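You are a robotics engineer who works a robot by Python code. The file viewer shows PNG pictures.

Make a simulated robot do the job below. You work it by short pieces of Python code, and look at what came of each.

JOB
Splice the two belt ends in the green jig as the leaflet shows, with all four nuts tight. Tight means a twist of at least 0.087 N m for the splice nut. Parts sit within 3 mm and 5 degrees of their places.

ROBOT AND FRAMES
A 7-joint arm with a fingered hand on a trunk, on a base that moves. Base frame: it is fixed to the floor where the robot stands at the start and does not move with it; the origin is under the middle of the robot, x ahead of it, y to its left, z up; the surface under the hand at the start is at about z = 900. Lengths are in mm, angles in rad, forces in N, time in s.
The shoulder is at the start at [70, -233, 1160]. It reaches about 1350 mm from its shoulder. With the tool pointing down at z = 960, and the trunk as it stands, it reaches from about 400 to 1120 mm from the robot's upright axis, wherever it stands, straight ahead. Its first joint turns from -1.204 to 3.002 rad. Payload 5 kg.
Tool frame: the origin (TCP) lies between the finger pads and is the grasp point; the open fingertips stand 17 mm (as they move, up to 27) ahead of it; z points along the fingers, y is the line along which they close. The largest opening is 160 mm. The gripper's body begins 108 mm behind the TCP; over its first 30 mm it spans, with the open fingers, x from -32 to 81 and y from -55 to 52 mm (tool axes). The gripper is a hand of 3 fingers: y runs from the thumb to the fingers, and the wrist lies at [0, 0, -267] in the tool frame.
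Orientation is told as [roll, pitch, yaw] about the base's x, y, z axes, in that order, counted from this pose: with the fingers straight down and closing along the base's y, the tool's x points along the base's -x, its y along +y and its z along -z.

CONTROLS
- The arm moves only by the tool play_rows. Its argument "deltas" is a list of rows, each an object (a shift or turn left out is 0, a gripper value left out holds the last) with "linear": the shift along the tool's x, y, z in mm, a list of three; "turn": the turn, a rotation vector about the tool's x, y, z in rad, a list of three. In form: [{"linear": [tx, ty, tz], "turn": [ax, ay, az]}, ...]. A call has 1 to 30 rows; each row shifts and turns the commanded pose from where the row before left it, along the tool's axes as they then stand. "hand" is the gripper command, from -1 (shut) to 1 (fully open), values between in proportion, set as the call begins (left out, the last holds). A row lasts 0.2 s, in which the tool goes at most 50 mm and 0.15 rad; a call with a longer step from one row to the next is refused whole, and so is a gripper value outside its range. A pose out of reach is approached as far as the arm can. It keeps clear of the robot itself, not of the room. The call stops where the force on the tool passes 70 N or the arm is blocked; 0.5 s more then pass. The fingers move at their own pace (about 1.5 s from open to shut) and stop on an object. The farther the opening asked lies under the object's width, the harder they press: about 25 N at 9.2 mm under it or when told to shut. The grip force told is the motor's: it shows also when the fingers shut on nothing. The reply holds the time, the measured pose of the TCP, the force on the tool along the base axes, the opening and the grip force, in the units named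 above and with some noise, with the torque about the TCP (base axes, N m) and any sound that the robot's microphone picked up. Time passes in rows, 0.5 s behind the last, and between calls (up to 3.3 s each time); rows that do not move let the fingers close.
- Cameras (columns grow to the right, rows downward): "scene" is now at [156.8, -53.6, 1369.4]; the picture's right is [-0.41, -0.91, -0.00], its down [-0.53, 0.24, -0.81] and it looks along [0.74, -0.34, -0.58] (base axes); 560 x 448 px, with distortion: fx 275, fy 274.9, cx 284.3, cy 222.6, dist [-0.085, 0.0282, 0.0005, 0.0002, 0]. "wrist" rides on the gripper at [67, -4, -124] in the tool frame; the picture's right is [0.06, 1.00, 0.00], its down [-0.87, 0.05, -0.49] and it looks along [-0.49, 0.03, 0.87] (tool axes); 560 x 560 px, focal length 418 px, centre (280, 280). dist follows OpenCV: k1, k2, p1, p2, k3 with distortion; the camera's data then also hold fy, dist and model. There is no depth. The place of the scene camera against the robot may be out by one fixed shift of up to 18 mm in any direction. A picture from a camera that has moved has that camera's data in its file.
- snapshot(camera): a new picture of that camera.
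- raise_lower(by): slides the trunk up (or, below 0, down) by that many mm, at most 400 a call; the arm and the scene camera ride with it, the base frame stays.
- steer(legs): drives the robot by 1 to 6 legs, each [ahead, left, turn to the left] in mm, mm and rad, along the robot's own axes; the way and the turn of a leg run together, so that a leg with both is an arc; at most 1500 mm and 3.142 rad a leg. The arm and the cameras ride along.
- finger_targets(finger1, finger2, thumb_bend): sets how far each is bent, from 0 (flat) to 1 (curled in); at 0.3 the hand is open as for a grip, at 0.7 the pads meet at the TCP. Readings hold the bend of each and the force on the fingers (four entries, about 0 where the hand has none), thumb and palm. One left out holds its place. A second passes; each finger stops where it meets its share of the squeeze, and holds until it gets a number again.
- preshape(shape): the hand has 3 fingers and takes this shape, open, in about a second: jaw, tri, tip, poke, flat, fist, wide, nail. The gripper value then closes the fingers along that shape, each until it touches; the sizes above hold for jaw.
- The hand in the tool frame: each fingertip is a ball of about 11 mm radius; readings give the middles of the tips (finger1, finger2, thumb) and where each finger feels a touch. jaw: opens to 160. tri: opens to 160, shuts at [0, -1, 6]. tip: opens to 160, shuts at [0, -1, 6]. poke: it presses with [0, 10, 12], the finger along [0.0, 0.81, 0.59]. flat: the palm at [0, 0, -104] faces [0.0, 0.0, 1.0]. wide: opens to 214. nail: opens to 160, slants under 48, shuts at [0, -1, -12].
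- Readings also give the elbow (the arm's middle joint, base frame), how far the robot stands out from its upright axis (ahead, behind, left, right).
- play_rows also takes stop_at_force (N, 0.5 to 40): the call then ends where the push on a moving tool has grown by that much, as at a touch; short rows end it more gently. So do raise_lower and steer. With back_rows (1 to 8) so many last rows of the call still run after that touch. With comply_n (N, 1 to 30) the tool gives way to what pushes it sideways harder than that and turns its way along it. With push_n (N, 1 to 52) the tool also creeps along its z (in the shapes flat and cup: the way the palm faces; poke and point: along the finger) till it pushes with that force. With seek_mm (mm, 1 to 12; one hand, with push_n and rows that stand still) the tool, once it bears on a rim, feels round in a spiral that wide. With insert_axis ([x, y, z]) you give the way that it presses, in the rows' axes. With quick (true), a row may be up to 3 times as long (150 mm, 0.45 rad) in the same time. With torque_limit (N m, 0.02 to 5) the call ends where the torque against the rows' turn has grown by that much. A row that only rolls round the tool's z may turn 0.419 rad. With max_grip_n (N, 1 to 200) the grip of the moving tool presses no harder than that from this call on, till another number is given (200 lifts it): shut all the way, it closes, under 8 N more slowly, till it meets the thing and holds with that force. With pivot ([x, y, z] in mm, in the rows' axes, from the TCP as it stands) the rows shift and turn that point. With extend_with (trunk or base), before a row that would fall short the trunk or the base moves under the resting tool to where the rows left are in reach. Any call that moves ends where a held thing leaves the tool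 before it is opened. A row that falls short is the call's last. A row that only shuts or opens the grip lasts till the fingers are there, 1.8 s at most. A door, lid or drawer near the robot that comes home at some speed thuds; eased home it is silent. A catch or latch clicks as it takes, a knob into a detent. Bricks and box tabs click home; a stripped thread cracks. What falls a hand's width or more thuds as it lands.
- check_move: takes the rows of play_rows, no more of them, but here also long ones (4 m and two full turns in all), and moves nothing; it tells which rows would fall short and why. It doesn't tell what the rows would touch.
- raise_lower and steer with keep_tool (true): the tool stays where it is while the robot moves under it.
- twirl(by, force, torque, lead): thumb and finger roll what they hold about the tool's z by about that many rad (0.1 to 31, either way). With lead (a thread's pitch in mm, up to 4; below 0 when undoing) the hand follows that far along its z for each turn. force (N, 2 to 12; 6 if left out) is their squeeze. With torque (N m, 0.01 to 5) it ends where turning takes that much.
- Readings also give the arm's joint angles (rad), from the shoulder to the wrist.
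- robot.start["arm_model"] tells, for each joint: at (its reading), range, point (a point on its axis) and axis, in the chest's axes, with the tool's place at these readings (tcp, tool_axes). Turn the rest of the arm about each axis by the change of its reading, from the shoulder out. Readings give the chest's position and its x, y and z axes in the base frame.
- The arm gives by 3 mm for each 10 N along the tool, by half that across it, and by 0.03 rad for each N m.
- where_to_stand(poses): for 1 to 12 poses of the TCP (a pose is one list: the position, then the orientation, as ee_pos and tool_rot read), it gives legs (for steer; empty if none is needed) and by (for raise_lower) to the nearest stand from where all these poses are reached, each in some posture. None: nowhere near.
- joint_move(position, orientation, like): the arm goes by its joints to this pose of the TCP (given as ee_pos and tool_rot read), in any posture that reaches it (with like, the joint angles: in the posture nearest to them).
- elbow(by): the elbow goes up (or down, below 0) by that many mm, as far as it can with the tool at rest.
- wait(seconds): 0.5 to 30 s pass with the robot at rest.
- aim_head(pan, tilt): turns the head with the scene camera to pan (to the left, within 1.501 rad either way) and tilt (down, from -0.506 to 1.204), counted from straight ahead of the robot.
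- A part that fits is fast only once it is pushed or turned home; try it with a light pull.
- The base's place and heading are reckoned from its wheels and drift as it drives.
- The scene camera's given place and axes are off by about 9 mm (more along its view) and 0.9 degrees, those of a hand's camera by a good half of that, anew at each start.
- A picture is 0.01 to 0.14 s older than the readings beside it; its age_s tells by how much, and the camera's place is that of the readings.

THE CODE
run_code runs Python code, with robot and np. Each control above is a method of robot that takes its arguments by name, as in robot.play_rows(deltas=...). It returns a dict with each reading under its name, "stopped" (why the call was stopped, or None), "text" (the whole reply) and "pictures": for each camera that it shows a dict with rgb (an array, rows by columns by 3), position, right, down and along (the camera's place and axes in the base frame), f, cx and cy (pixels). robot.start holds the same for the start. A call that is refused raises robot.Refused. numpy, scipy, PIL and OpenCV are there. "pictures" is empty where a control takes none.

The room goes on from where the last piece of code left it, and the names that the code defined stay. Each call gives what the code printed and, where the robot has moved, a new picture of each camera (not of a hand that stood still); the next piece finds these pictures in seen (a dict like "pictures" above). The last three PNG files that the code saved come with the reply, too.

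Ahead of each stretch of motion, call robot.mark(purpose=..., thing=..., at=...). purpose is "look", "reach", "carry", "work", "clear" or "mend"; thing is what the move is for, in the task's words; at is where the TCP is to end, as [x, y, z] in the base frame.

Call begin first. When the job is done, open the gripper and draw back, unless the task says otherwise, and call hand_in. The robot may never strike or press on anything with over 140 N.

Request:
begin()

```text
The code runs in /workdir/runs/start0.
time: 0.0
ee_pos: [624.6, -503.1, 1161.0]
tool_rot: [0.0, 0.003, 0.0]
force: [0.2, -0.7, 0.6]
ft_torque: [-0.02, -0.01, 0.01]
opening: 160.1
gripper_force: 0.0
shape: jaw
bend: [0.3, 0.3, 0.3]
finger forces: [0.0, 0.0, 0.0, 0.0, 0.0, 0.0]
fingertips: [[14.3, 90.4, 7.3], [-15.0, 90.1, 6.7], [-1.0, -91.1, 5.2]]
joint angles: [-0.206, 2.396, 0.321, 1.885, -1.281, 0.754, 0.658]
elbow: [191.7, -606.7, 1565.6]
trunk travel left (down, up): [-550.0, 390.0]
robot x, y, heading: [1.4, -0.3, 0.001]
stands out: [687.0, 280.0, 280.0, 713.0]
chest position: [2.6, -5.3, 1158.9]
chest axes: [[1.0, 0.0, -0.0028], [0.0, 1.0, 0.0049], [0.0028, -0.0049, 1.0]]
head pan, tilt: [-0.428, 0.616]
at 0 s; pictures: scene, wrist
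```

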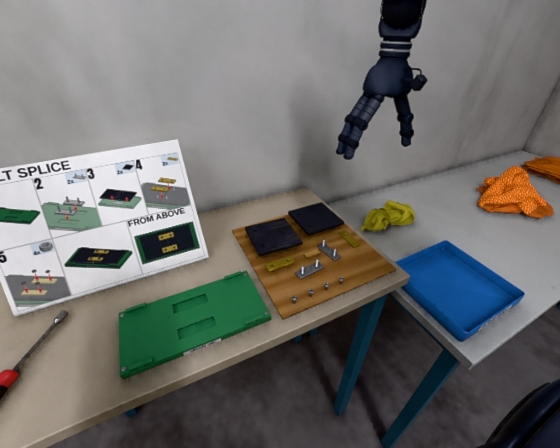

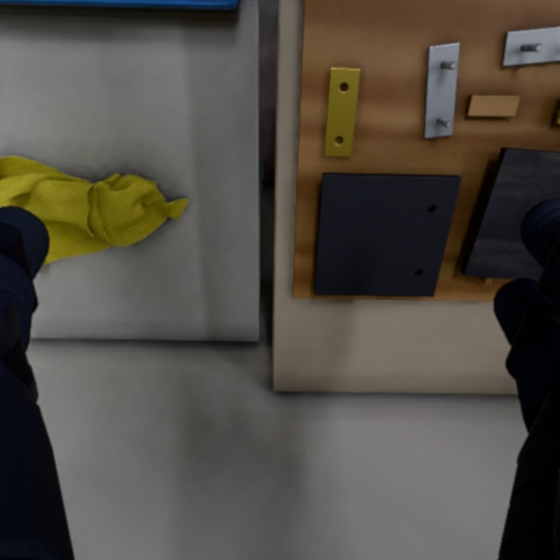

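```python
import numpy as np, cv2, os
from PIL import Image
print(robot.start.keys())
for k,p in robot.start['pictures'].items():
    print(k,{a:(b if a!='rgb' else b.shape) for a,b in p.items()})
print(robot.start['arm_model'])
print([m for m in dir(robot) if not m.startswith('_')])
def up(img,box,s,name):
    x0,y0,x1,y1=box
    c=cv2.resize(img[y0:y1,x0:x1],None,fx=s,fy=s,interpolation=cv2.INTER_CUBIC)
    Image.fromarray(c).save(name)
S=robot.start['pictures']['scene']['rgb']
up(S,(0,130,220,320),5,'a.png')
up(S,(220,180,420,330),6,'b.png')
up(S,(100,255,290,390),6,'c.png')
```

```text
dict_keys(['stopped', 'text', 'time', 'ee_pos', 'tool_rot', 'force', 'ft_torque', 'opening', 'gripper_force', 'shape', 'bend', 'finger forces', 'fingertips', 'joint angles', 'elbow', 'trunk travel left (down, up)', 'robot x, y, heading', 'stands out', 'chest position', 'chest axes', 'head pan, tilt', 'pictures', 'arm_model'])
scene {'position': array([ 156.8,  -53.6, 1369.4]), 'right': array([-0.414 , -0.9103, -0.0033]), 'down': array([-0.5281,  0.2432, -0.8136]), 'along': array([ 0.7414, -0.3351, -0.5814]), 'f': 275.0, 'cx': 284.3, 'cy': 222.6, 'fy': 274.9, 'dist': array([-0.085 ,  0.0282,  0.0005,  0.0002,  0.    ]), 'model': 'radial', 'age_s': 0.049, 'rgb': (448, 560, 3)}
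wrist {'position': array([ 557.4, -505.7, 1286.8]), 'right': array([-0.0608,  0.9982,  0.0012]), 'down': array([0.8695, 0.0524, 0.4911]), 'along': array([ 0.4902,  0.0308, -0.871 ]), 'f': 418.0, 'cx': 280.0, 'cy': 280.0, 'age_s': 0.025, 'rgb': (560, 560, 3)}
{'at': [-0.20647, 2.39564, 0.32062, 1.88513, -1.28142, 0.75433, 0.65799], 'range': [[-1.15192, 2.96706], [-0.40143, 2.56563], [-2.56563, 2.56563], [0.03491, 2.51327], [-1.46608, 1.46608], [-2.00713, 2.00713], [-3.00197, 3.00197]], 'point': [[66.7, -139.5, 1.4], [66.7, -227.5, 1.9], [91.7, -341.2, 123.6], [186.8, -597.9, 408.3], [576.3, -437.5, 346.2], [616.1, -489.2, 278.2], [616.3, -489.7, 223.2]], 'axis': [[0.0, -1.0, 0.0049], [-0.9793, 0.001, 0.2022], [0.1485, -0.6751, 0.7226], [-0.1783, 0.7004, 0.6911], [0.4419, -0.5705, 0.6923], [0.7917, 0.6109, -0.0019], [0.0048, -0.0093, -0.9999]], 'slides': [False, False, False, False, False, False, False], 'tcp': [617.3, -491.7, 11.5], 'tool_axes': [[-1.0, 0.0006, -0.0048], [0.0007, 1.0, -0.0093], [0.0048, -0.0093, -0.9999]]}
['Refused', 'start']
at 0 s; pictures: a.png, b.png, c.png
```

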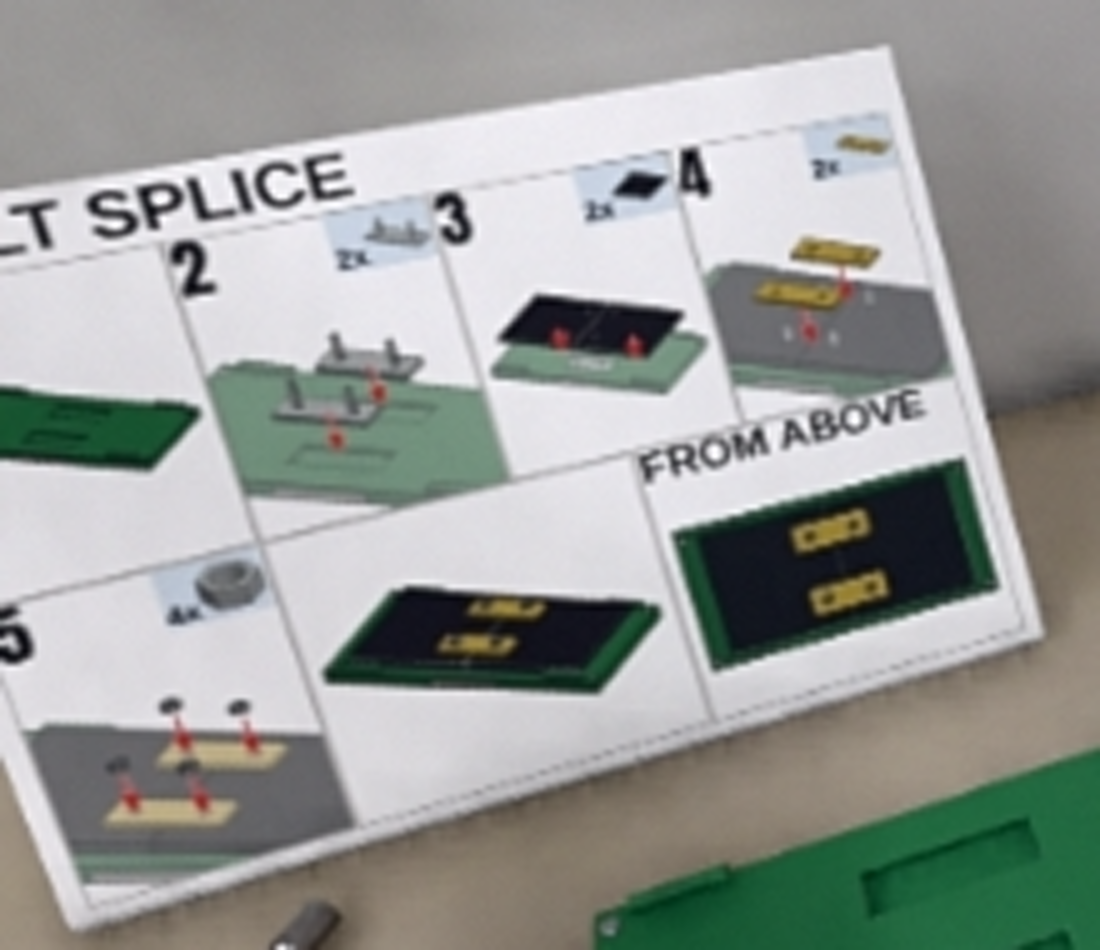

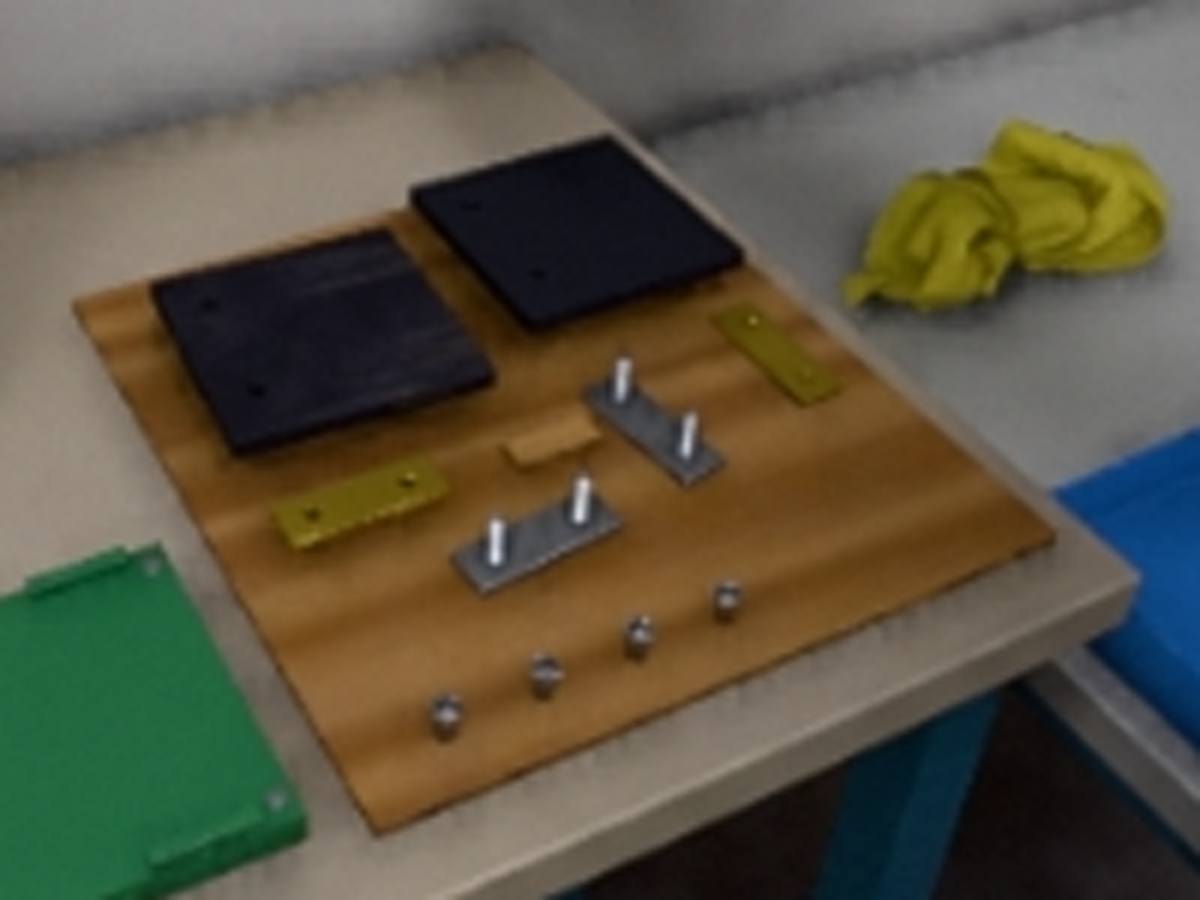

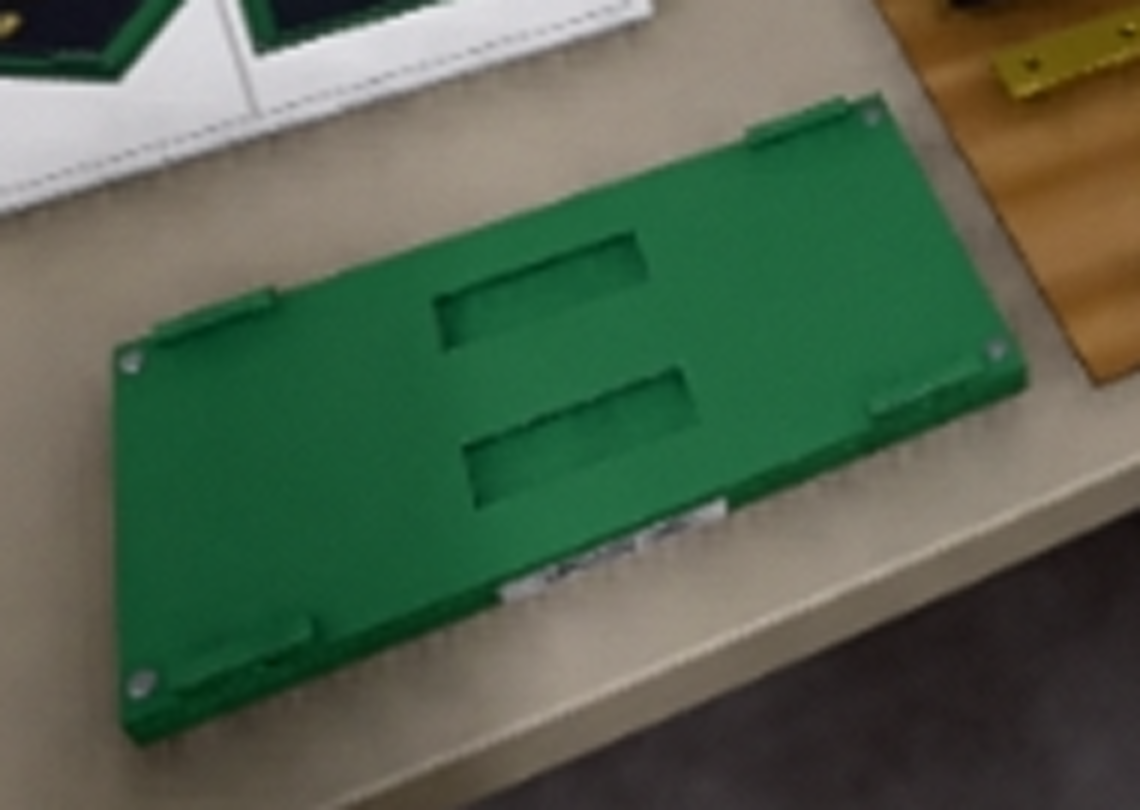

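```python
from scipy.spatial.transform import Rotation as Rot
P0=robot.start['pictures']
def ray(p,u,v):
    f=p['f']; fy=p.get('fy',f)
    if 'dist' in p and p['dist'] is not None:
        K=np.array([[f,0,p['cx']],[0,fy,p['cy']],[0,0,1]])
        xy=cv2.undistortPoints(np.array([[[u,v]]],float),K,np.array(p['dist']))[0,0]
    else: xy=((u-p['cx'])/f,(v-p['cy'])/fy)
    d=np.array(p['right'])*xy[0]+np.array(p['down'])*xy[1]+np.array(p['along'])
    return d/np.linalg.norm(d)
def onz(p,u,v,z):
    d=ray(p,u,v); o=np.array(p['position']); return o+d*(z-o[2])/d[2]
def proj(p,X):
    X=np.atleast_2d(X)-np.array(p['position'])
    x=X@p['right']; y=X@p['down']; z=X@p['along']
    x=x/z;y=y/z
    if 'dist' in p and p['dist'] is not None:
        k1,k2,p1,p2,k3=p['dist']; r2=x*x+y*y; g=1+k1*r2+k2*r2*r2+k3*r2**3
        x,y=x*g+2*p1*x*y+p2*(r2+2*x*x), y*g+p1*(r2+2*y*y)+2*p2*x*y
    return np.stack([x*p['f']+p['cx'],y*p.get('fy',p['f'])+p['cy']],1)
def ortho(p,xr,yr,z,s,name=None,gain=1.0,grid=10):
    # top view: up = +x, left = +y
    xs=np.arange(xr[1],xr[0],-1/s); ys=np.arange(yr[1],yr[0],-1/s)
    Y,X=np.meshgrid(ys,xs)
    uv=proj(p,np.stack([X.ravel(),Y.ravel(),np.full(X.size,z)],1)).astype(np.float32)
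    im=cv2.remap(p['rgb'],uv[:,0].reshape(X.shape),uv[:,1].reshape(X.shape),cv2.INTER_CUBIC)
    if gain!=1: im=(255*(im/255.)**(1/gain)).astype(np.uint8)
    im=np.ascontiguousarray(im)
    if name:
        o=im.copy()
        if grid:
            for x in np.arange(np.ceil(xr[0]/grid)*grid,xr[1],grid):
                r=int(round((xr[1]-x)*s)); cv2.line(o,(0,r),(8,r),(255,0,0),1); cv2.putText(o,str(int(x)),(10,r+4),0,0.4,(255,0,0),1)
            for y in np.arange(np.ceil(yr[0]/grid)*grid,yr[1],grid):
                c=int(round((yr[1]-y)*s)); cv2.line(o,(c,0),(c,8),(255,0,0),1); cv2.putText(o,str(int(y)),(c-14,20),0,0.4,(255,0,0),1)
        Image.fromarray(o).save(name)
    return im
ortho(P0['scene'],(330,800),(-560,200),900,1.6,'a.png',grid=50)
ortho(P0['wrist'],(480,780),(-560,-280),900,3.5,'b.png',grid=20,gain=1.4)
robot.mark(purpose='look',thing='leaflet',at=[624.6,-503.1,1161.0])
r=robot.aim_head(pan=0.15,tilt=0.62)
print(r['text'])
```

```text
time: 1.4
ee_pos: [624.3, -502.9, 1161.3]
tool_rot: [0.001, 0.003, 0.0]
force: [-0.5, -0.3, 1.0]
ft_torque: [-0.02, 0.0, 0.01]
opening: 160.1
gripper_force: 0.1
shape: jaw
bend: [0.3, 0.3, 0.3]
finger forces: [0.0, 0.0, 0.0, 0.1, 0.0, 0.0]
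fingertips: [[14.3, 90.4, 7.3], [-15.0, 90.1, 6.7], [-1.0, -91.1, 5.2]]
joint angles: [-0.206, 2.396, 0.321, 1.885, -1.281, 0.756, 0.658]
elbow: [191.7, -606.7, 1565.6]
trunk travel left (down, up): [-550.0, 390.0]
robot x, y, heading: [1.4, -0.3, 0.001]
stands out: [687.0, 280.0, 280.0, 713.0]
chest position: [2.6, -5.3, 1158.9]
chest axes: [[1.0, 0.0, -0.0028], [0.0, 1.0, 0.0049], [0.0028, -0.0049, 1.0]]
head pan, tilt: [0.15, 0.618]
at 1 s; pictures: scene, wrist, a.png, b.png
```

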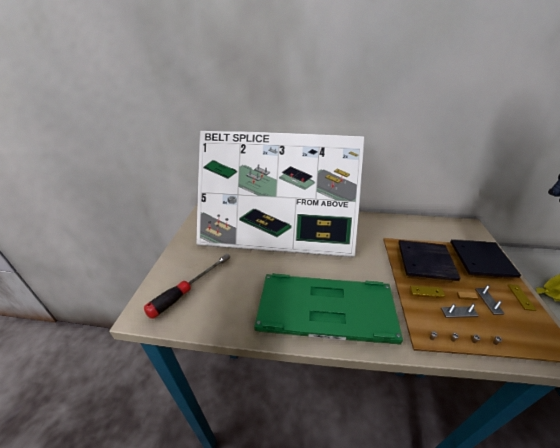

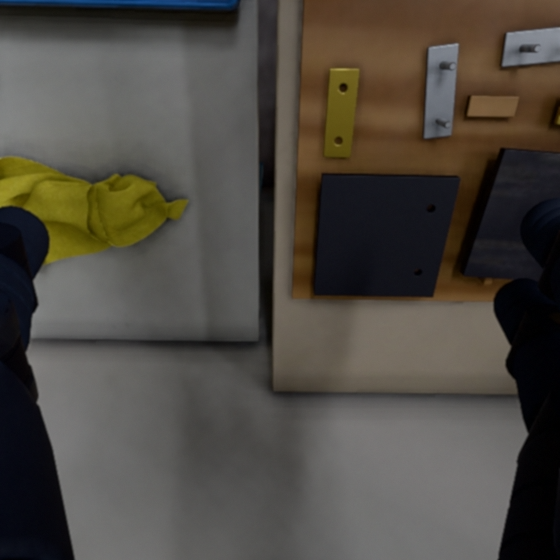

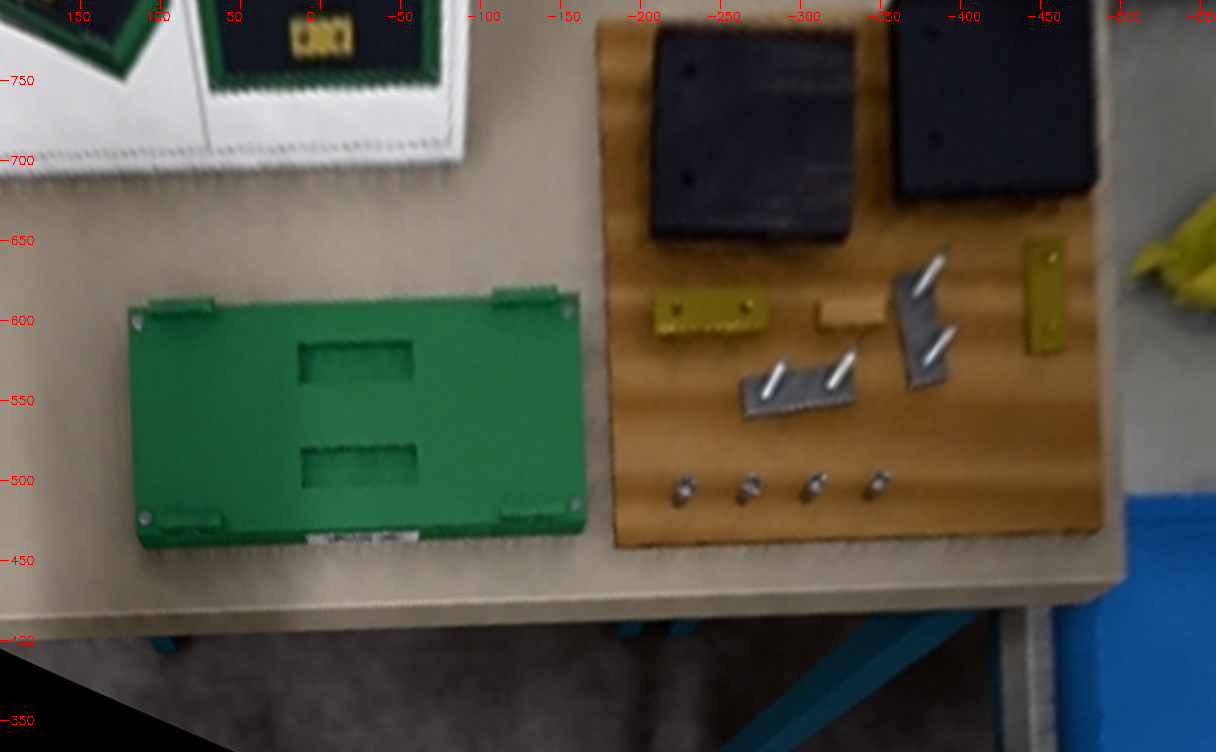

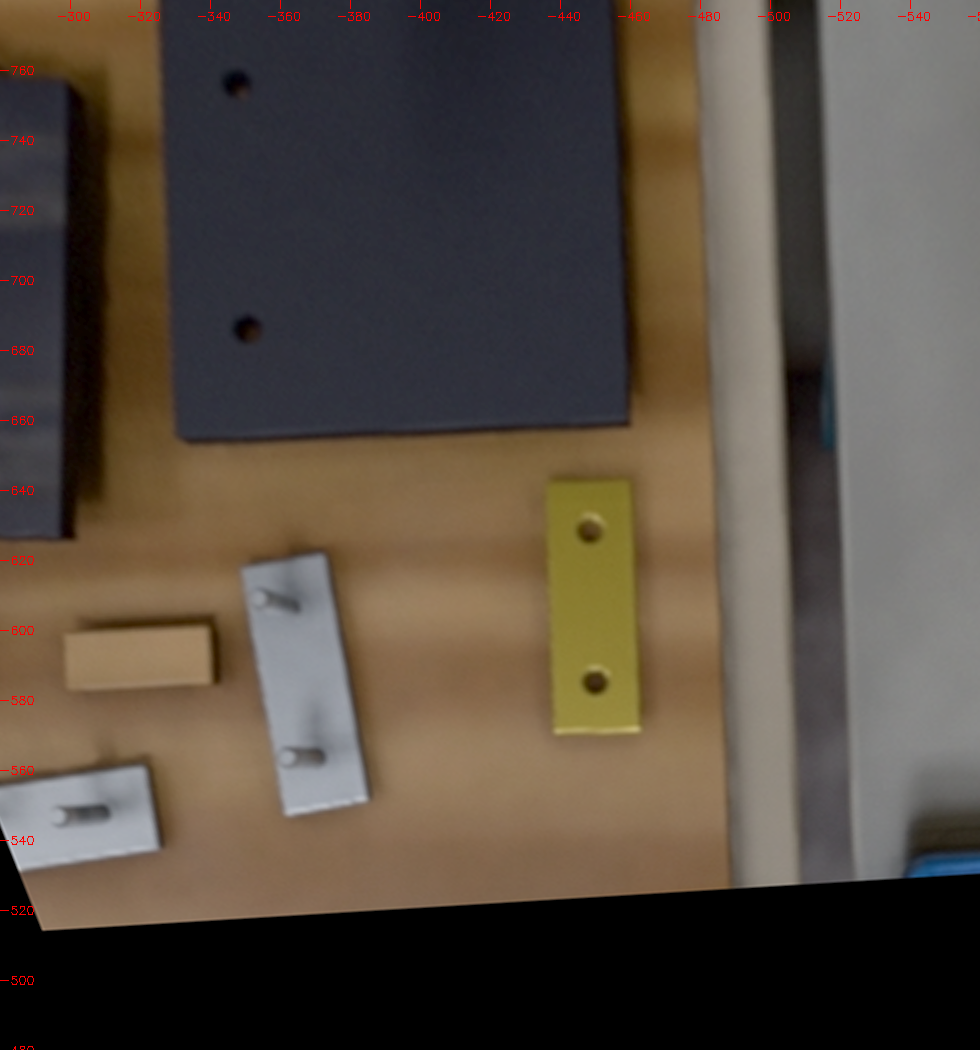

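```python
def snap(cam,n=1):
    ps=[robot.snapshot(camera=cam)['pictures'][cam] for _ in range(n)]
    p=dict(ps[-1]); p['rgb']=np.mean([q['rgb'].astype(float) for q in ps],0).round().astype(np.uint8)
    for k in ('position','right','down','along'):
        p[k]=np.mean([q[k] for q in ps],0)
    return p
S1=snap('scene',8)
up(S1['rgb'],(190,125,370,262),7,'a.png')
up(S1['rgb'],(380,225,560,365),7,'b.png')
up(S1['rgb'],(130,240,410,350),4.5,'c.png')
r=robot.snapshot(camera='scene'); print(r['text'])
```

```text
taken
at 1 s; pictures: a.png, b.png, c.png
```

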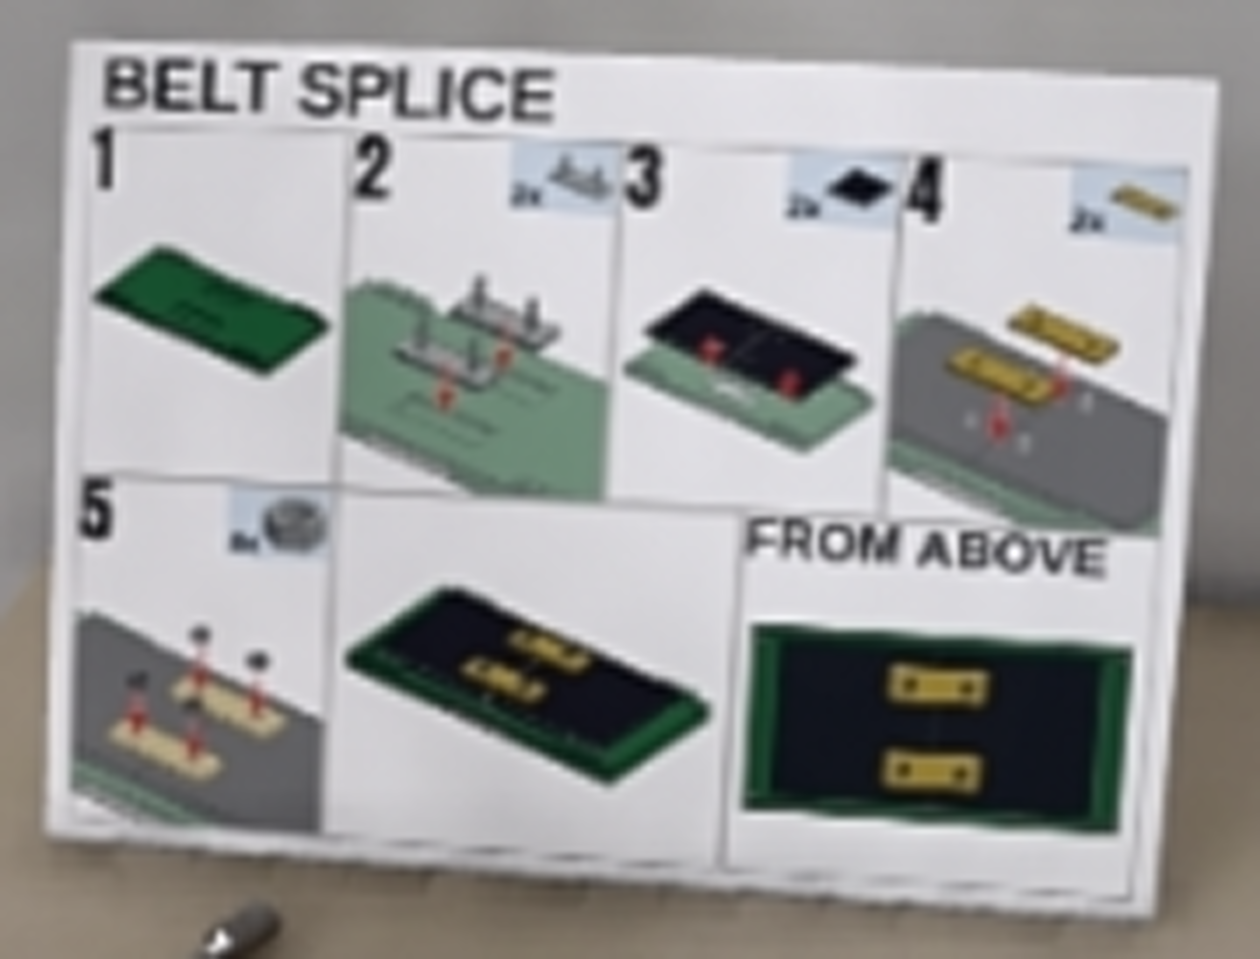

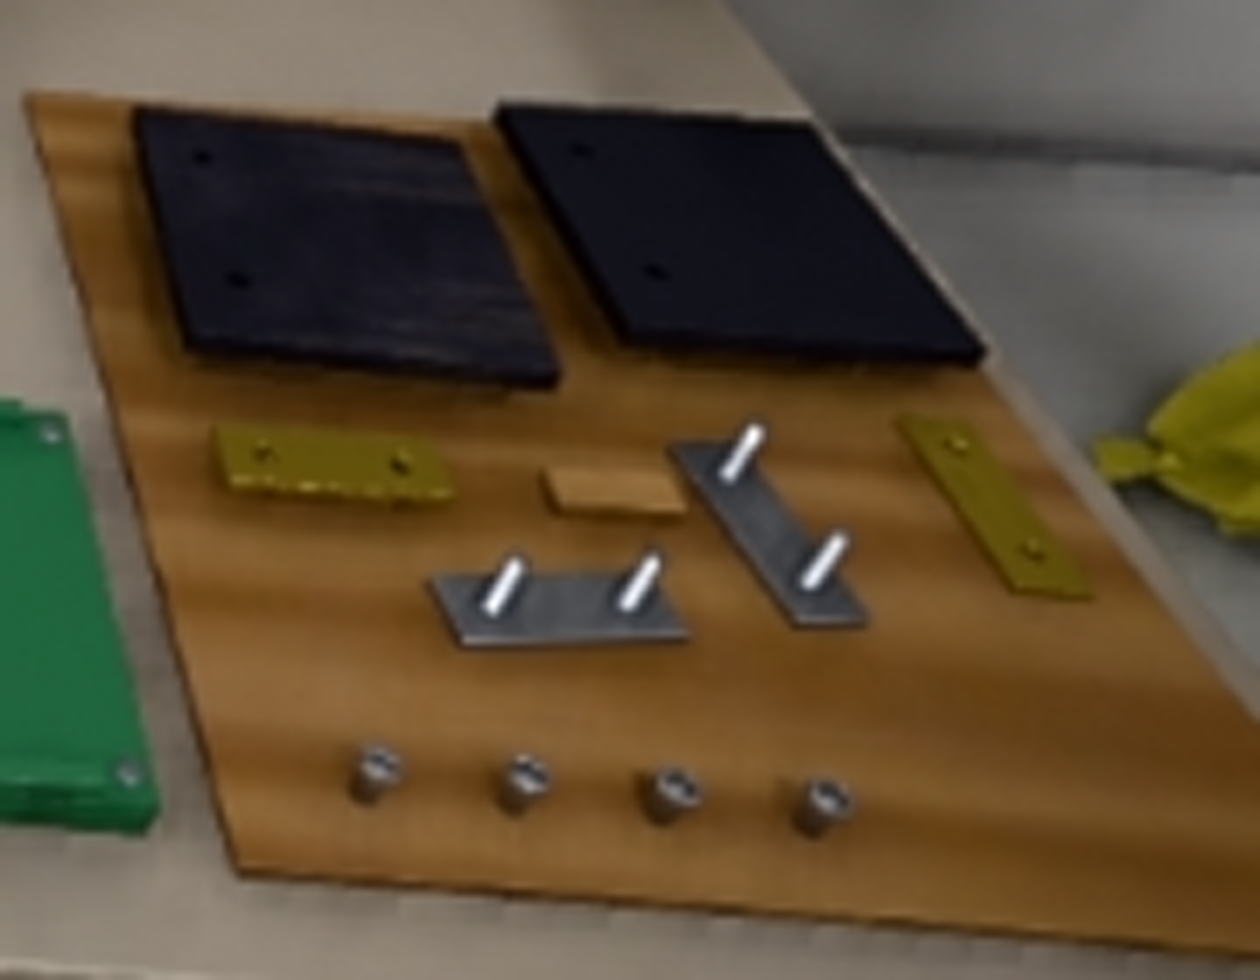

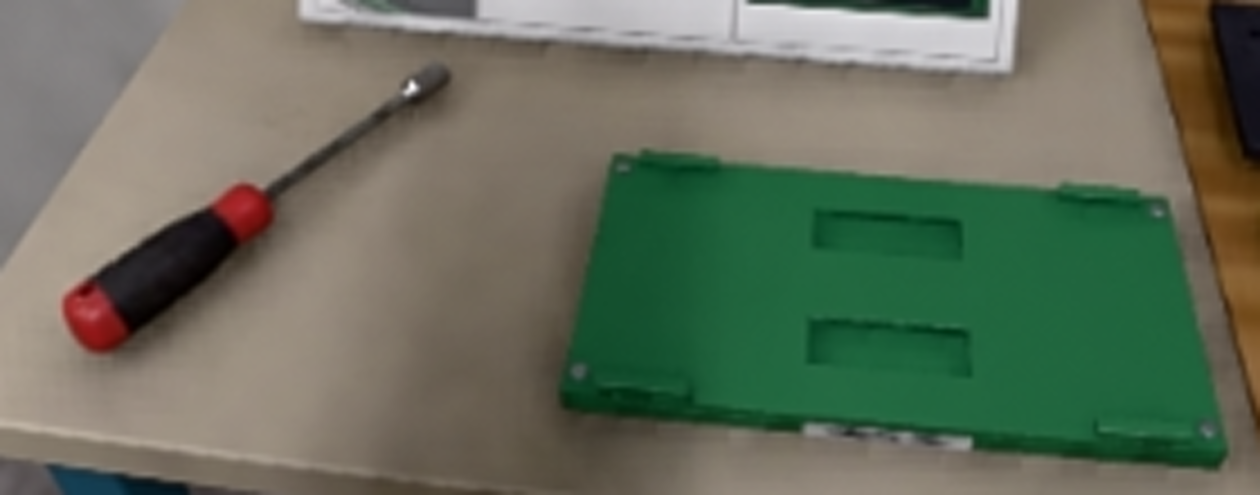

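```python
R0=np.diag([-1.,1.,-1.])
def Rof(rpy): return Rot.from_euler('xyz',rpy).as_matrix()@R0
def Ryaw(y): return Rof([0,0,y])
ST={'r':None}
def rows_between(p0,Ra,p1,Rb,n):
    rv=Rot.from_matrix(Ra.T@Rb).as_rotvec(); out=[]; R=Ra.copy()
    for i in range(n):
        out.append({'linear':(R.T@((np.array(p1)-p0)/n)).tolist(),'turn':(rv/n).tolist()})
        R=R@Rot.from_rotvec(rv/n).as_matrix()
    return out
p_start=np.array([624.3,-502.9,1161.3]); R_start=Rof([0.001,0.003,0])
def chk(poses,p=None,R=None):
    p=p_start if p is None else p; R=R_start if R is None else R
    rows=[]
    for q,y in poses:
        Rb=Ryaw(np.radians(y)); rows+=rows_between(np.array(p,float),R,np.array(q,float),Rb,1); p,R=q,Rb
    print(poses,'\n  ',robot.check_move(deltas=rows)['text'])
chk([([585,-367,905],10),([585,-367,980],10),([565,-22,980],90),([565,-22,915],90),([500,-22,915],90),([545,-292,980],96),([545,-292,905],96),([480,-220,980],90),([480,-220,910],90)])
chk([([690,-260,980],-90),([690,-260,915],-90),([690,-260,980],-90),([600,-100,980],0),([530,40,980],90),([530,40,915],90),([720,-395,980],90),([720,-395,915],90)])
chk([([480,-220,980],0),([480,-220,910],0),([500,0,930],0),([565,0,930],0),([565,0,930],-60),([565,0,930],60),([565,0,930],180)])
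W0=snap('wrist',6)
print(W0['position'],W0['right'],W0['down'],W0['along'])
ps=[robot.snapshot(camera='wrist') for _ in range(4)]
print(ps[0].keys())
for q in ps: print(q['pictures']['wrist']['position'],q['pictures']['wrist']['right'])
```

```text
[([585, -367, 905], 10), ([585, -367, 980], 10), ([565, -22, 980], 90), ([565, -22, 915], 90), ([500, -22, 915], 90), ([545, -292, 980], 96), ([545, -292, 905], 96), ([480, -220, 980], 90), ([480, -220, 910], 90)] 
   would fall short: row 3, 4, 5, 6 (row 3: joint 1, 2, 5 at its end (1 is at the shoulder); short by 60.0 mm and 0.227 rad; another posture of the arm reaches the last pose; with extend_with the robot looks for a place from which the rows are in reach)
fingertips at the last pose, as now bent (base frame): [[389.0, -234.0, 904.0], [389.0, -204.0, 904.0], [571.0, -220.0, 907.0]]
[([690, -260, 980], -90), ([690, -260, 915], -90), ([690, -260, 980], -90), ([600, -100, 980], 0), ([530, 40, 980], 90), ([530, 40, 915], 90), ([720, -395, 980], 90), ([720, -395, 915], 90)] 
   would fall short: row 5, 6, 7 (row 5: joint 1, 2, 5 at its end (1 is at the shoulder); short by 139.0 mm and 1.379 rad; another posture of the arm reaches the last pose; with extend_with the robot looks for a place from which the rows are in reach)
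fingertips at the last pose, as now bent (base frame): [[629.0, -410.0, 910.0], [629.0, -380.0, 910.0], [811.0, -395.0, 913.0]]
[([480, -220, 980], 0), ([480, -220, 910], 0), ([500, 0, 930], 0), ([565, 0, 930], 0), ([565, 0, 930], -60), ([565, 0, 930], 60), ([565, 0, 930], 180)] 
   would fall short: row 3, 4, 5, 6, 7 (row 3: joint 1, 2 at its end (1 is at the shoulder); short by 86.0 mm and 0.0 rad; another posture of the arm reaches the last pose; with extend_with the robot looks for a place from which the rows are in reach)
fingertips at the last pose, as now bent (base frame): [[579.0, -89.0, 925.0], [549.0, -89.0, 925.0], [565.0, 93.0, 926.0]]
[ 557.3 -505.6 1287.1] [-0.0608  0.9982  0.0022] [0.87   0.0519 0.4903] [ 0.4893  0.0317 -0.8715]
dict_keys(['stopped', 'text', 'taken', 'pictures'])
[ 557.3 -505.6 1287.1] [-0.0608  0.9982  0.0022]
[ 557.3 -505.6 1287.1] [-0.0608  0.9982  0.0022]
[ 557.3 -505.6 1287.1] [-0.0608  0.9982  0.0022]
[ 557.3 -505.6 1287.1] [-0.0608  0.9982  0.0022]
at 1 s; pictures: scene, wrist
```

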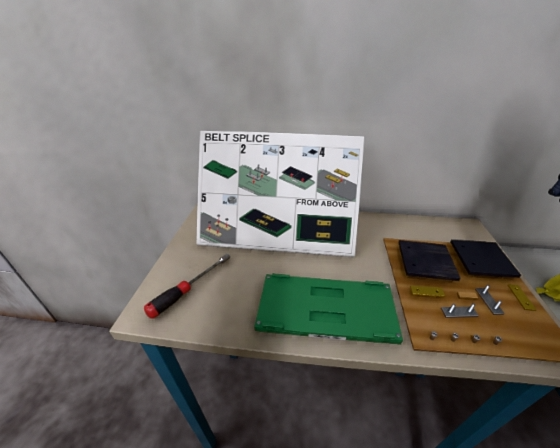

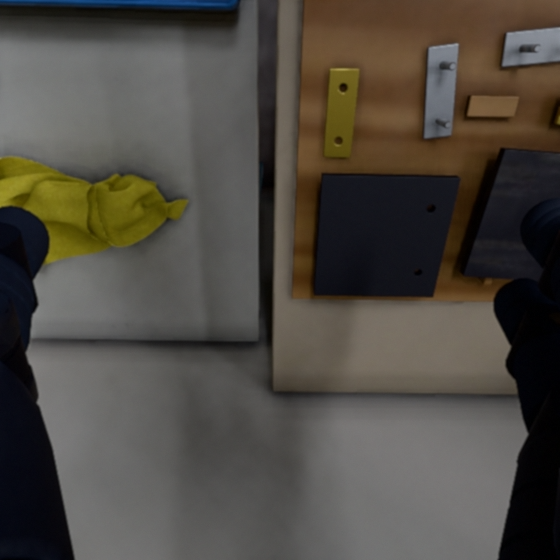

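```python
AM=robot.start['arm_model']
q0=np.array(AM['at']); QR=np.array(AM['range']); PT=np.array(AM['point']); AX=np.array(AM['axis']); AX/=np.linalg.norm(AX,axis=1)[:,None]
Rt0=np.array(AM['tool_axes']).T; pt0=np.array(AM['tcp'])
def fk(q,full=False):
    R=np.eye(3); t=np.zeros(3); ax=[];pts=[]
    for i in range(7):
        ax.append(R@AX[i]); pts.append(R@PT[i]+t)
        Ri=Rot.from_rotvec(AX[i]*(q[i]-q0[i])).as_matrix()
        t=t+R@(PT[i]-Ri@PT[i]); R=R@Ri
    if full: return R@pt0+t,R@Rt0,np.array(ax),np.array(pts)
    return R@pt0+t,R@Rt0
from scipy.optimize import least_squares
def ik(p,R,qs,w=0.15):
    mid=QR.mean(1); half=(QR[:,1]-QR[:,0])/2
    def f(q):
        a,b=fk(q)
        m=np.minimum(q-QR[:,0],QR[:,1]-q)
        return np.r_[(a-p)/5,Rot.from_matrix(b@R.T).as_rotvec()*60,w*np.exp(-m/0.2)*3,0.02*(q-qs)]
    s=least_squares(f,np.clip(qs,QR[:,0]+1e-3,QR[:,1]-1e-3),bounds=(QR[:,0],QR[:,1]),max_nfev=40)
    a,b=fk(s.x)
    return s.x,np.linalg.norm(a-p),np.minimum(s.x-QR[:,0],QR[:,1]-s.x)
job=[([585,-367,905],10),([545,-292,905],96),([565,-22,915],90),([500,-22,915],90),([530,40,915],90),([530,40,1000],90),([720,-395,915],90),([690,-260,915],0),([690,-260,915],-90),([480,-220,910],0),([480,-340,910],0),([500,0,930],0),([565,0,930],0)]
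print(robot.where_to_stand(poses=[list(p)+[0,0,np.radians(y)] for p,y in job[:12]])['text'])
import time
t=time.time()
for bx,by,h in [(0,0,0),(0,0,150),(0,0,300),(0,150,0),(0,150,150),(0,150,300),(0,250,0),(0,250,150),(0,250,300),(-100,0,150),(-100,150,0),(-100,150,150),(-100,150,300)]:
    c=np.array([2.6+bx,-5.3+by,1158.9+h]); out=[]; q=q0.copy()
    for p,y in job:
        q,e,m=ik(np.array(p)-c,Ryaw(np.radians(y)),q)
        out.append('%.2f(%d)%s'%(m.min(),m.argmin()+1,'!' if e>2 else ''))
    print(bx,by,h,' '.join(out))
print(time.time()-t)
```

```text
legs: []
by: 0.0
0 0 0 0.28(4) 0.16(4) 0.00(2)! 0.00(1)! 0.00(1)! 0.00(2)! 0.23(2) 0.14(2) 0.14(2) 0.01(4) 0.04(4) 0.00(2)! 0.00(1)!
0 0 150 0.26(1) 0.19(1) 0.00(1)! 0.00(2)! 0.00(1)! 0.00(1)! 0.17(1) 0.07(2) 0.08(2) 0.05(4) 0.08(4) 0.00(1)! 0.00(1)!
0 0 300 0.03(1) 0.00(1)! 0.00(1)! 0.00(1)! 0.00(1)! 0.00(1)! 0.00(1) 0.00(1)! 0.00(1)! 0.00(1)! 0.03(1) 0.00(1)! 0.00(1)!
0 150 0 0.39(2) 0.25(4) 0.10(2) 0.06(4) 0.02(2) 0.04(2) 0.31(2) 0.27(2) 0.27(2) 0.06(4) 0.17(4) 0.07(4) 0.08(2)
0 150 150 0.43(1) 0.29(4) 0.02(2) 0.03(2) 0.00(1)! 0.00(2) 0.26(1) 0.21(1) 0.21(1) 0.10(4) 0.21(4) 0.00(2) 0.00(2)
0 150 300 0.13(1) 0.10(1) 0.00(1)! 0.00(1)! 0.00(1)! 0.00(2)! 0.04(1) 0.01(1) 0.01(1) 0.06(1) 0.21(1) 0.00(1)! 0.00(1)!
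0 250 0 0.41(2) 0.36(4) 0.20(4) 0.05(4) 0.12(4) 0.15(4) 0.33(2) 0.32(2) 0.32(2) 0.15(4) 0.31(4) 0.05(4) 0.20(4)
0 250 150 0.51(2) 0.39(4) 0.16(2) 0.09(4) 0.08(2) 0.12(4) 0.29(1) 0.28(1) 0.28(1) 0.19(4) 0.34(4) 0.08(4) 0.14(2)
0 250 300 0.19(1) 0.19(1) 0.00(1)! 0.00(1)! 0.00(2)! 0.02(1) 0.05(1) 0.06(1) 0.06(1) 0.18(1) 0.36(1) 0.00(1)! 0.00(1)!
-100 0 150 0.17(1) 0.13(2) 0.00(1)! 0.00(1)! 0.00(1)! 0.00(1)! 0.07(1) 0.00(2) 0.00(2) 0.08(2) 0.24(1) 0.00(1)! 0.00(1)!
-100 150 0 0.33(2) 0.32(2) 0.05(2) 0.09(2) 0.00(2) 0.00(2) 0.20(2) 0.17(2) 0.17(2) 0.27(4) 0.37(4) 0.06(2) 0.03(2)
-100 150 150 0.28(1) 0.27(1) 0.00(2) 0.01(2) 0.00(1)! 0.00(1)! 0.13(1) 0.11(1) 0.11(1) 0.27(1) 0.40(4) 0.00(2) 0.00(1)!
-100 150 300 0.05(1) 0.05(1) 0.00(1)! 0.00(1)! 0.00(1)! 0.00(1)! 0.00(1)! 0.00(1)! 0.00(1)! 0.04(1) 0.13(1) 0.00(1)! 0.00(1)!
8.218803644180298
at 1 s; pictures: scene, wrist
```

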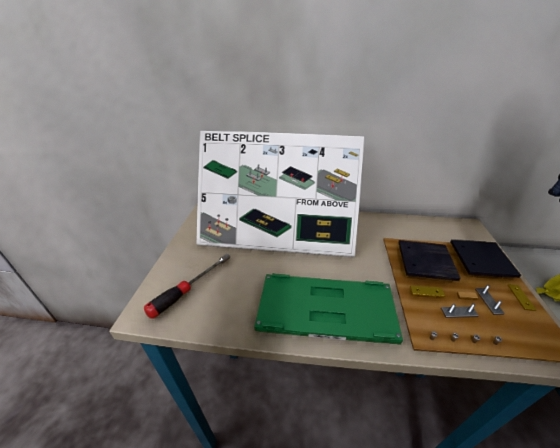

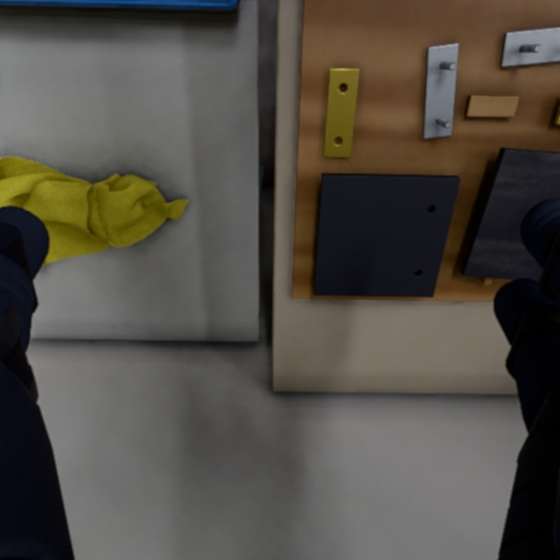

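```python
for bx,by,h in [(-50,300,0),(-100,300,0),(-100,300,-100),(-50,350,0),(-100,350,0),(-50,350,80),(-100,400,0),(0,400,0),(-50,400,80),(-50,400,-100)]:
    c=np.array([2.6+bx,-5.3+by,1158.9+h]); out=[]; q=q0.copy()
    for p,y in job:
        q,e,m=ik(np.array(p)-c,Ryaw(np.radians(y)),q)
        out.append('%.2f(%d)%s'%(m.min(),m.argmin()+1,'!' if e>2 else ''))
    print(bx,by,h,' '.join(out))
robot.mark(purpose='look',thing='floor left of the robot',at=[624.6,-503.1,1161.0])
r=robot.aim_head(pan=1.35,tilt=0.95)
```

```text
-50 300 0 0.39(2) 0.40(2) 0.26(2) 0.18(4) 0.22(2) 0.21(2) 0.29(2) 0.29(2) 0.29(2) 0.30(4) 0.42(2) 0.18(4) 0.24(2)
-100 300 0 0.37(2) 0.38(2) 0.22(2) 0.27(2) 0.18(2) 0.17(2) 0.23(2) 0.24(2) 0.24(2) 0.39(2) 0.41(2) 0.25(2) 0.20(2)
-100 300 -100 0.29(2) 0.30(2) 0.19(2) 0.24(2) 0.17(2) 0.13(2) 0.17(2) 0.19(2) 0.19(2) 0.32(2) 0.32(2) 0.21(2) 0.17(2)
-50 350 0 0.40(2) 0.41(2) 0.30(2) 0.21(4) 0.24(4) 0.25(2) 0.29(2) 0.31(2) 0.31(2) 0.37(4) 0.42(2) 0.20(4) 0.28(2)
-100 350 0 0.37(2) 0.39(2) 0.26(2) 0.31(2) 0.24(2) 0.21(2) 0.22(2) 0.26(2) 0.26(2) 0.40(2) 0.41(2) 0.29(2) 0.24(2)
-50 350 80 0.46(2) 0.47(2) 0.30(2) 0.21(4) 0.25(4) 0.25(4) 0.28(1) 0.33(2) 0.33(2) 0.37(4) 0.49(2) 0.20(4) 0.28(2)
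-100 400 0 0.37(2) 0.39(2) 0.29(2) 0.34(2) 0.28(2) 0.25(2) 0.20(2) 0.26(2) 0.26(2) 0.40(2) 0.41(2) 0.32(2) 0.28(2)
0 400 0 0.42(2) 0.42(2) 0.28(4) 0.14(4) 0.16(4) 0.18(4) 0.34(2) 0.36(2) 0.36(2) 0.35(4) 0.42(2) 0.12(4) 0.26(4)
-50 400 80 0.46(2) 0.47(2) 0.35(2) 0.25(4) 0.27(4) 0.27(4) 0.25(1) 0.34(2) 0.34(2) 0.44(4) 0.49(2) 0.23(4) 0.33(2)
-50 400 -100 0.32(2) 0.33(2) 0.27(2) 0.28(4) 0.27(2) 0.22(2) 0.21(2) 0.25(2) 0.25(2) 0.33(2) 0.33(2) 0.27(4) 0.26(2)
at 3 s; pictures: scene, wrist
```

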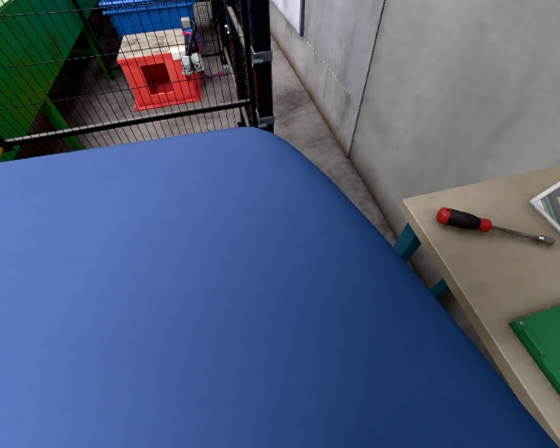

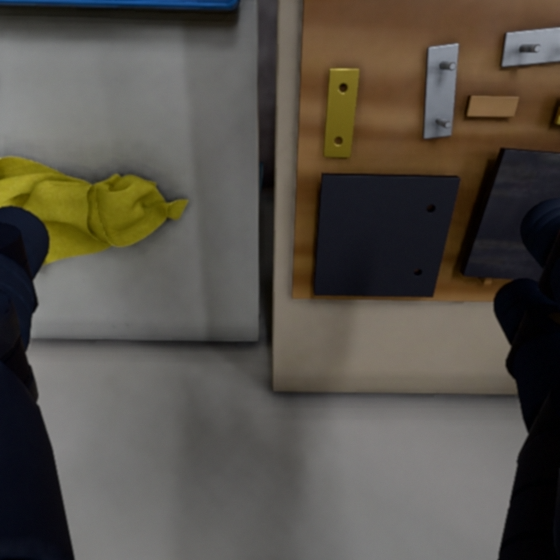

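```python
print(onz(seen['scene'],150,118,0),onz(seen['scene'],265,130,0))
robot.mark(purpose='reach',thing='stand for the jig and the parts',at=[564,-163,1161])
r=robot.aim_head(pan=-0.68,tilt=0.68)
r=robot.steer(legs=[[-60,340,0]])
print(r['text'])
```

```text
[-602.65822825 2368.54002992    0.        ] [ 333.50955534 1948.77761974    0.        ]
time: 7.9
ee_pos: [567.3, -163.3, 1160.5]
tool_rot: [0.005, 0.002, -0.001]
force: [0.0, -1.1, 0.7]
ft_torque: [0.06, 0.02, -0.01]
opening: 160.2
gripper_force: 0.0
shape: jaw
bend: [0.3, 0.3, 0.3]
finger forces: [0.1, 0.1, 0.0, 0.0, 0.1, 0.0]
fingertips: [[15.7, 90.6, 6.5], [-15.7, 90.1, 6.4], [-1.0, -91.1, 5.2]]
joint angles: [-0.208, 2.395, 0.318, 1.883, -1.281, 0.756, 0.654]
elbow: [136.6, -264.1, 1565.8]
trunk travel left (down, up): [-550.0, 390.0]
robot x, y, heading: [-57.3, 341.3, 0.005]
stands out: [687.0, 280.0, 280.0, 715.0]
chest position: [-54.2, 334.4, 1158.4]
chest axes: [[1.0, 0.0018, -0.0031], [-0.0017, 1.0, 0.0059], [0.0031, -0.0059, 1.0]]
head pan, tilt: [-0.681, 0.682]
at 8 s; pictures: scene, wrist
```

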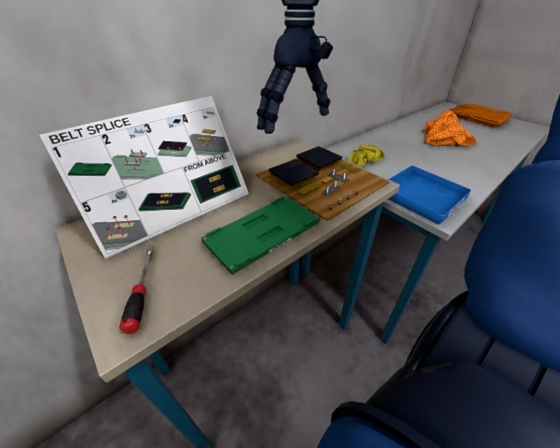

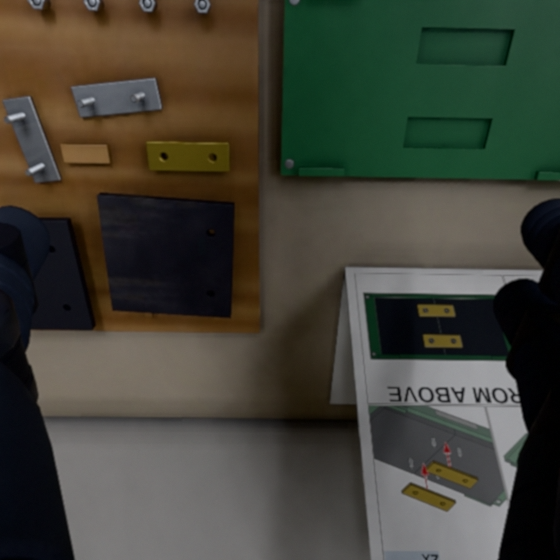

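```python
V={}
V['w0']=W0
V['w1']=snap('wrist',6); V['s2']=snap('scene',6)
ortho(V['w1'],(450,780),(-400,30),903,2.8,'a.png',grid=20,gain=1.3)
up(cv2.rotate(V['w1']['rgb'],cv2.ROTATE_180),(20,0,230,300),4,'b.png')
up(V['w1']['rgb'],(0,0,260,200),5,'c.png')
# nominal mount
def pose_of(r): return np.array(r['ee_pos'],float),Rof(r['tool_rot'])
def camR(p):
    M=np.stack([p['right'],p['down'],p['along']],1); U,_,Vt=np.linalg.svd(M); return U@Vt
for rr,pp in [(robot.start,P0['wrist']),(r,V['w1'])]:
    p,R=pose_of(rr); print(R.T@(pp['position']-p)); print((R.T@camR(pp)).round(4))
```

```text
[  67.57709703   -2.6        -125.5978342 ]
[[ 0.0608 -0.868  -0.4928]
 [ 0.9982  0.0524  0.0309]
 [-0.001  -0.4938  0.8696]]
[  66.64413384   -4.14450585 -124.38923786]
[[ 6.490e-02 -8.699e-01 -4.890e-01]
 [ 9.979e-01  5.660e-02  3.170e-02]
 [ 1.000e-04 -4.900e-01  8.717e-01]]
at 8 s; pictures: a.png, b.png, c.png
```

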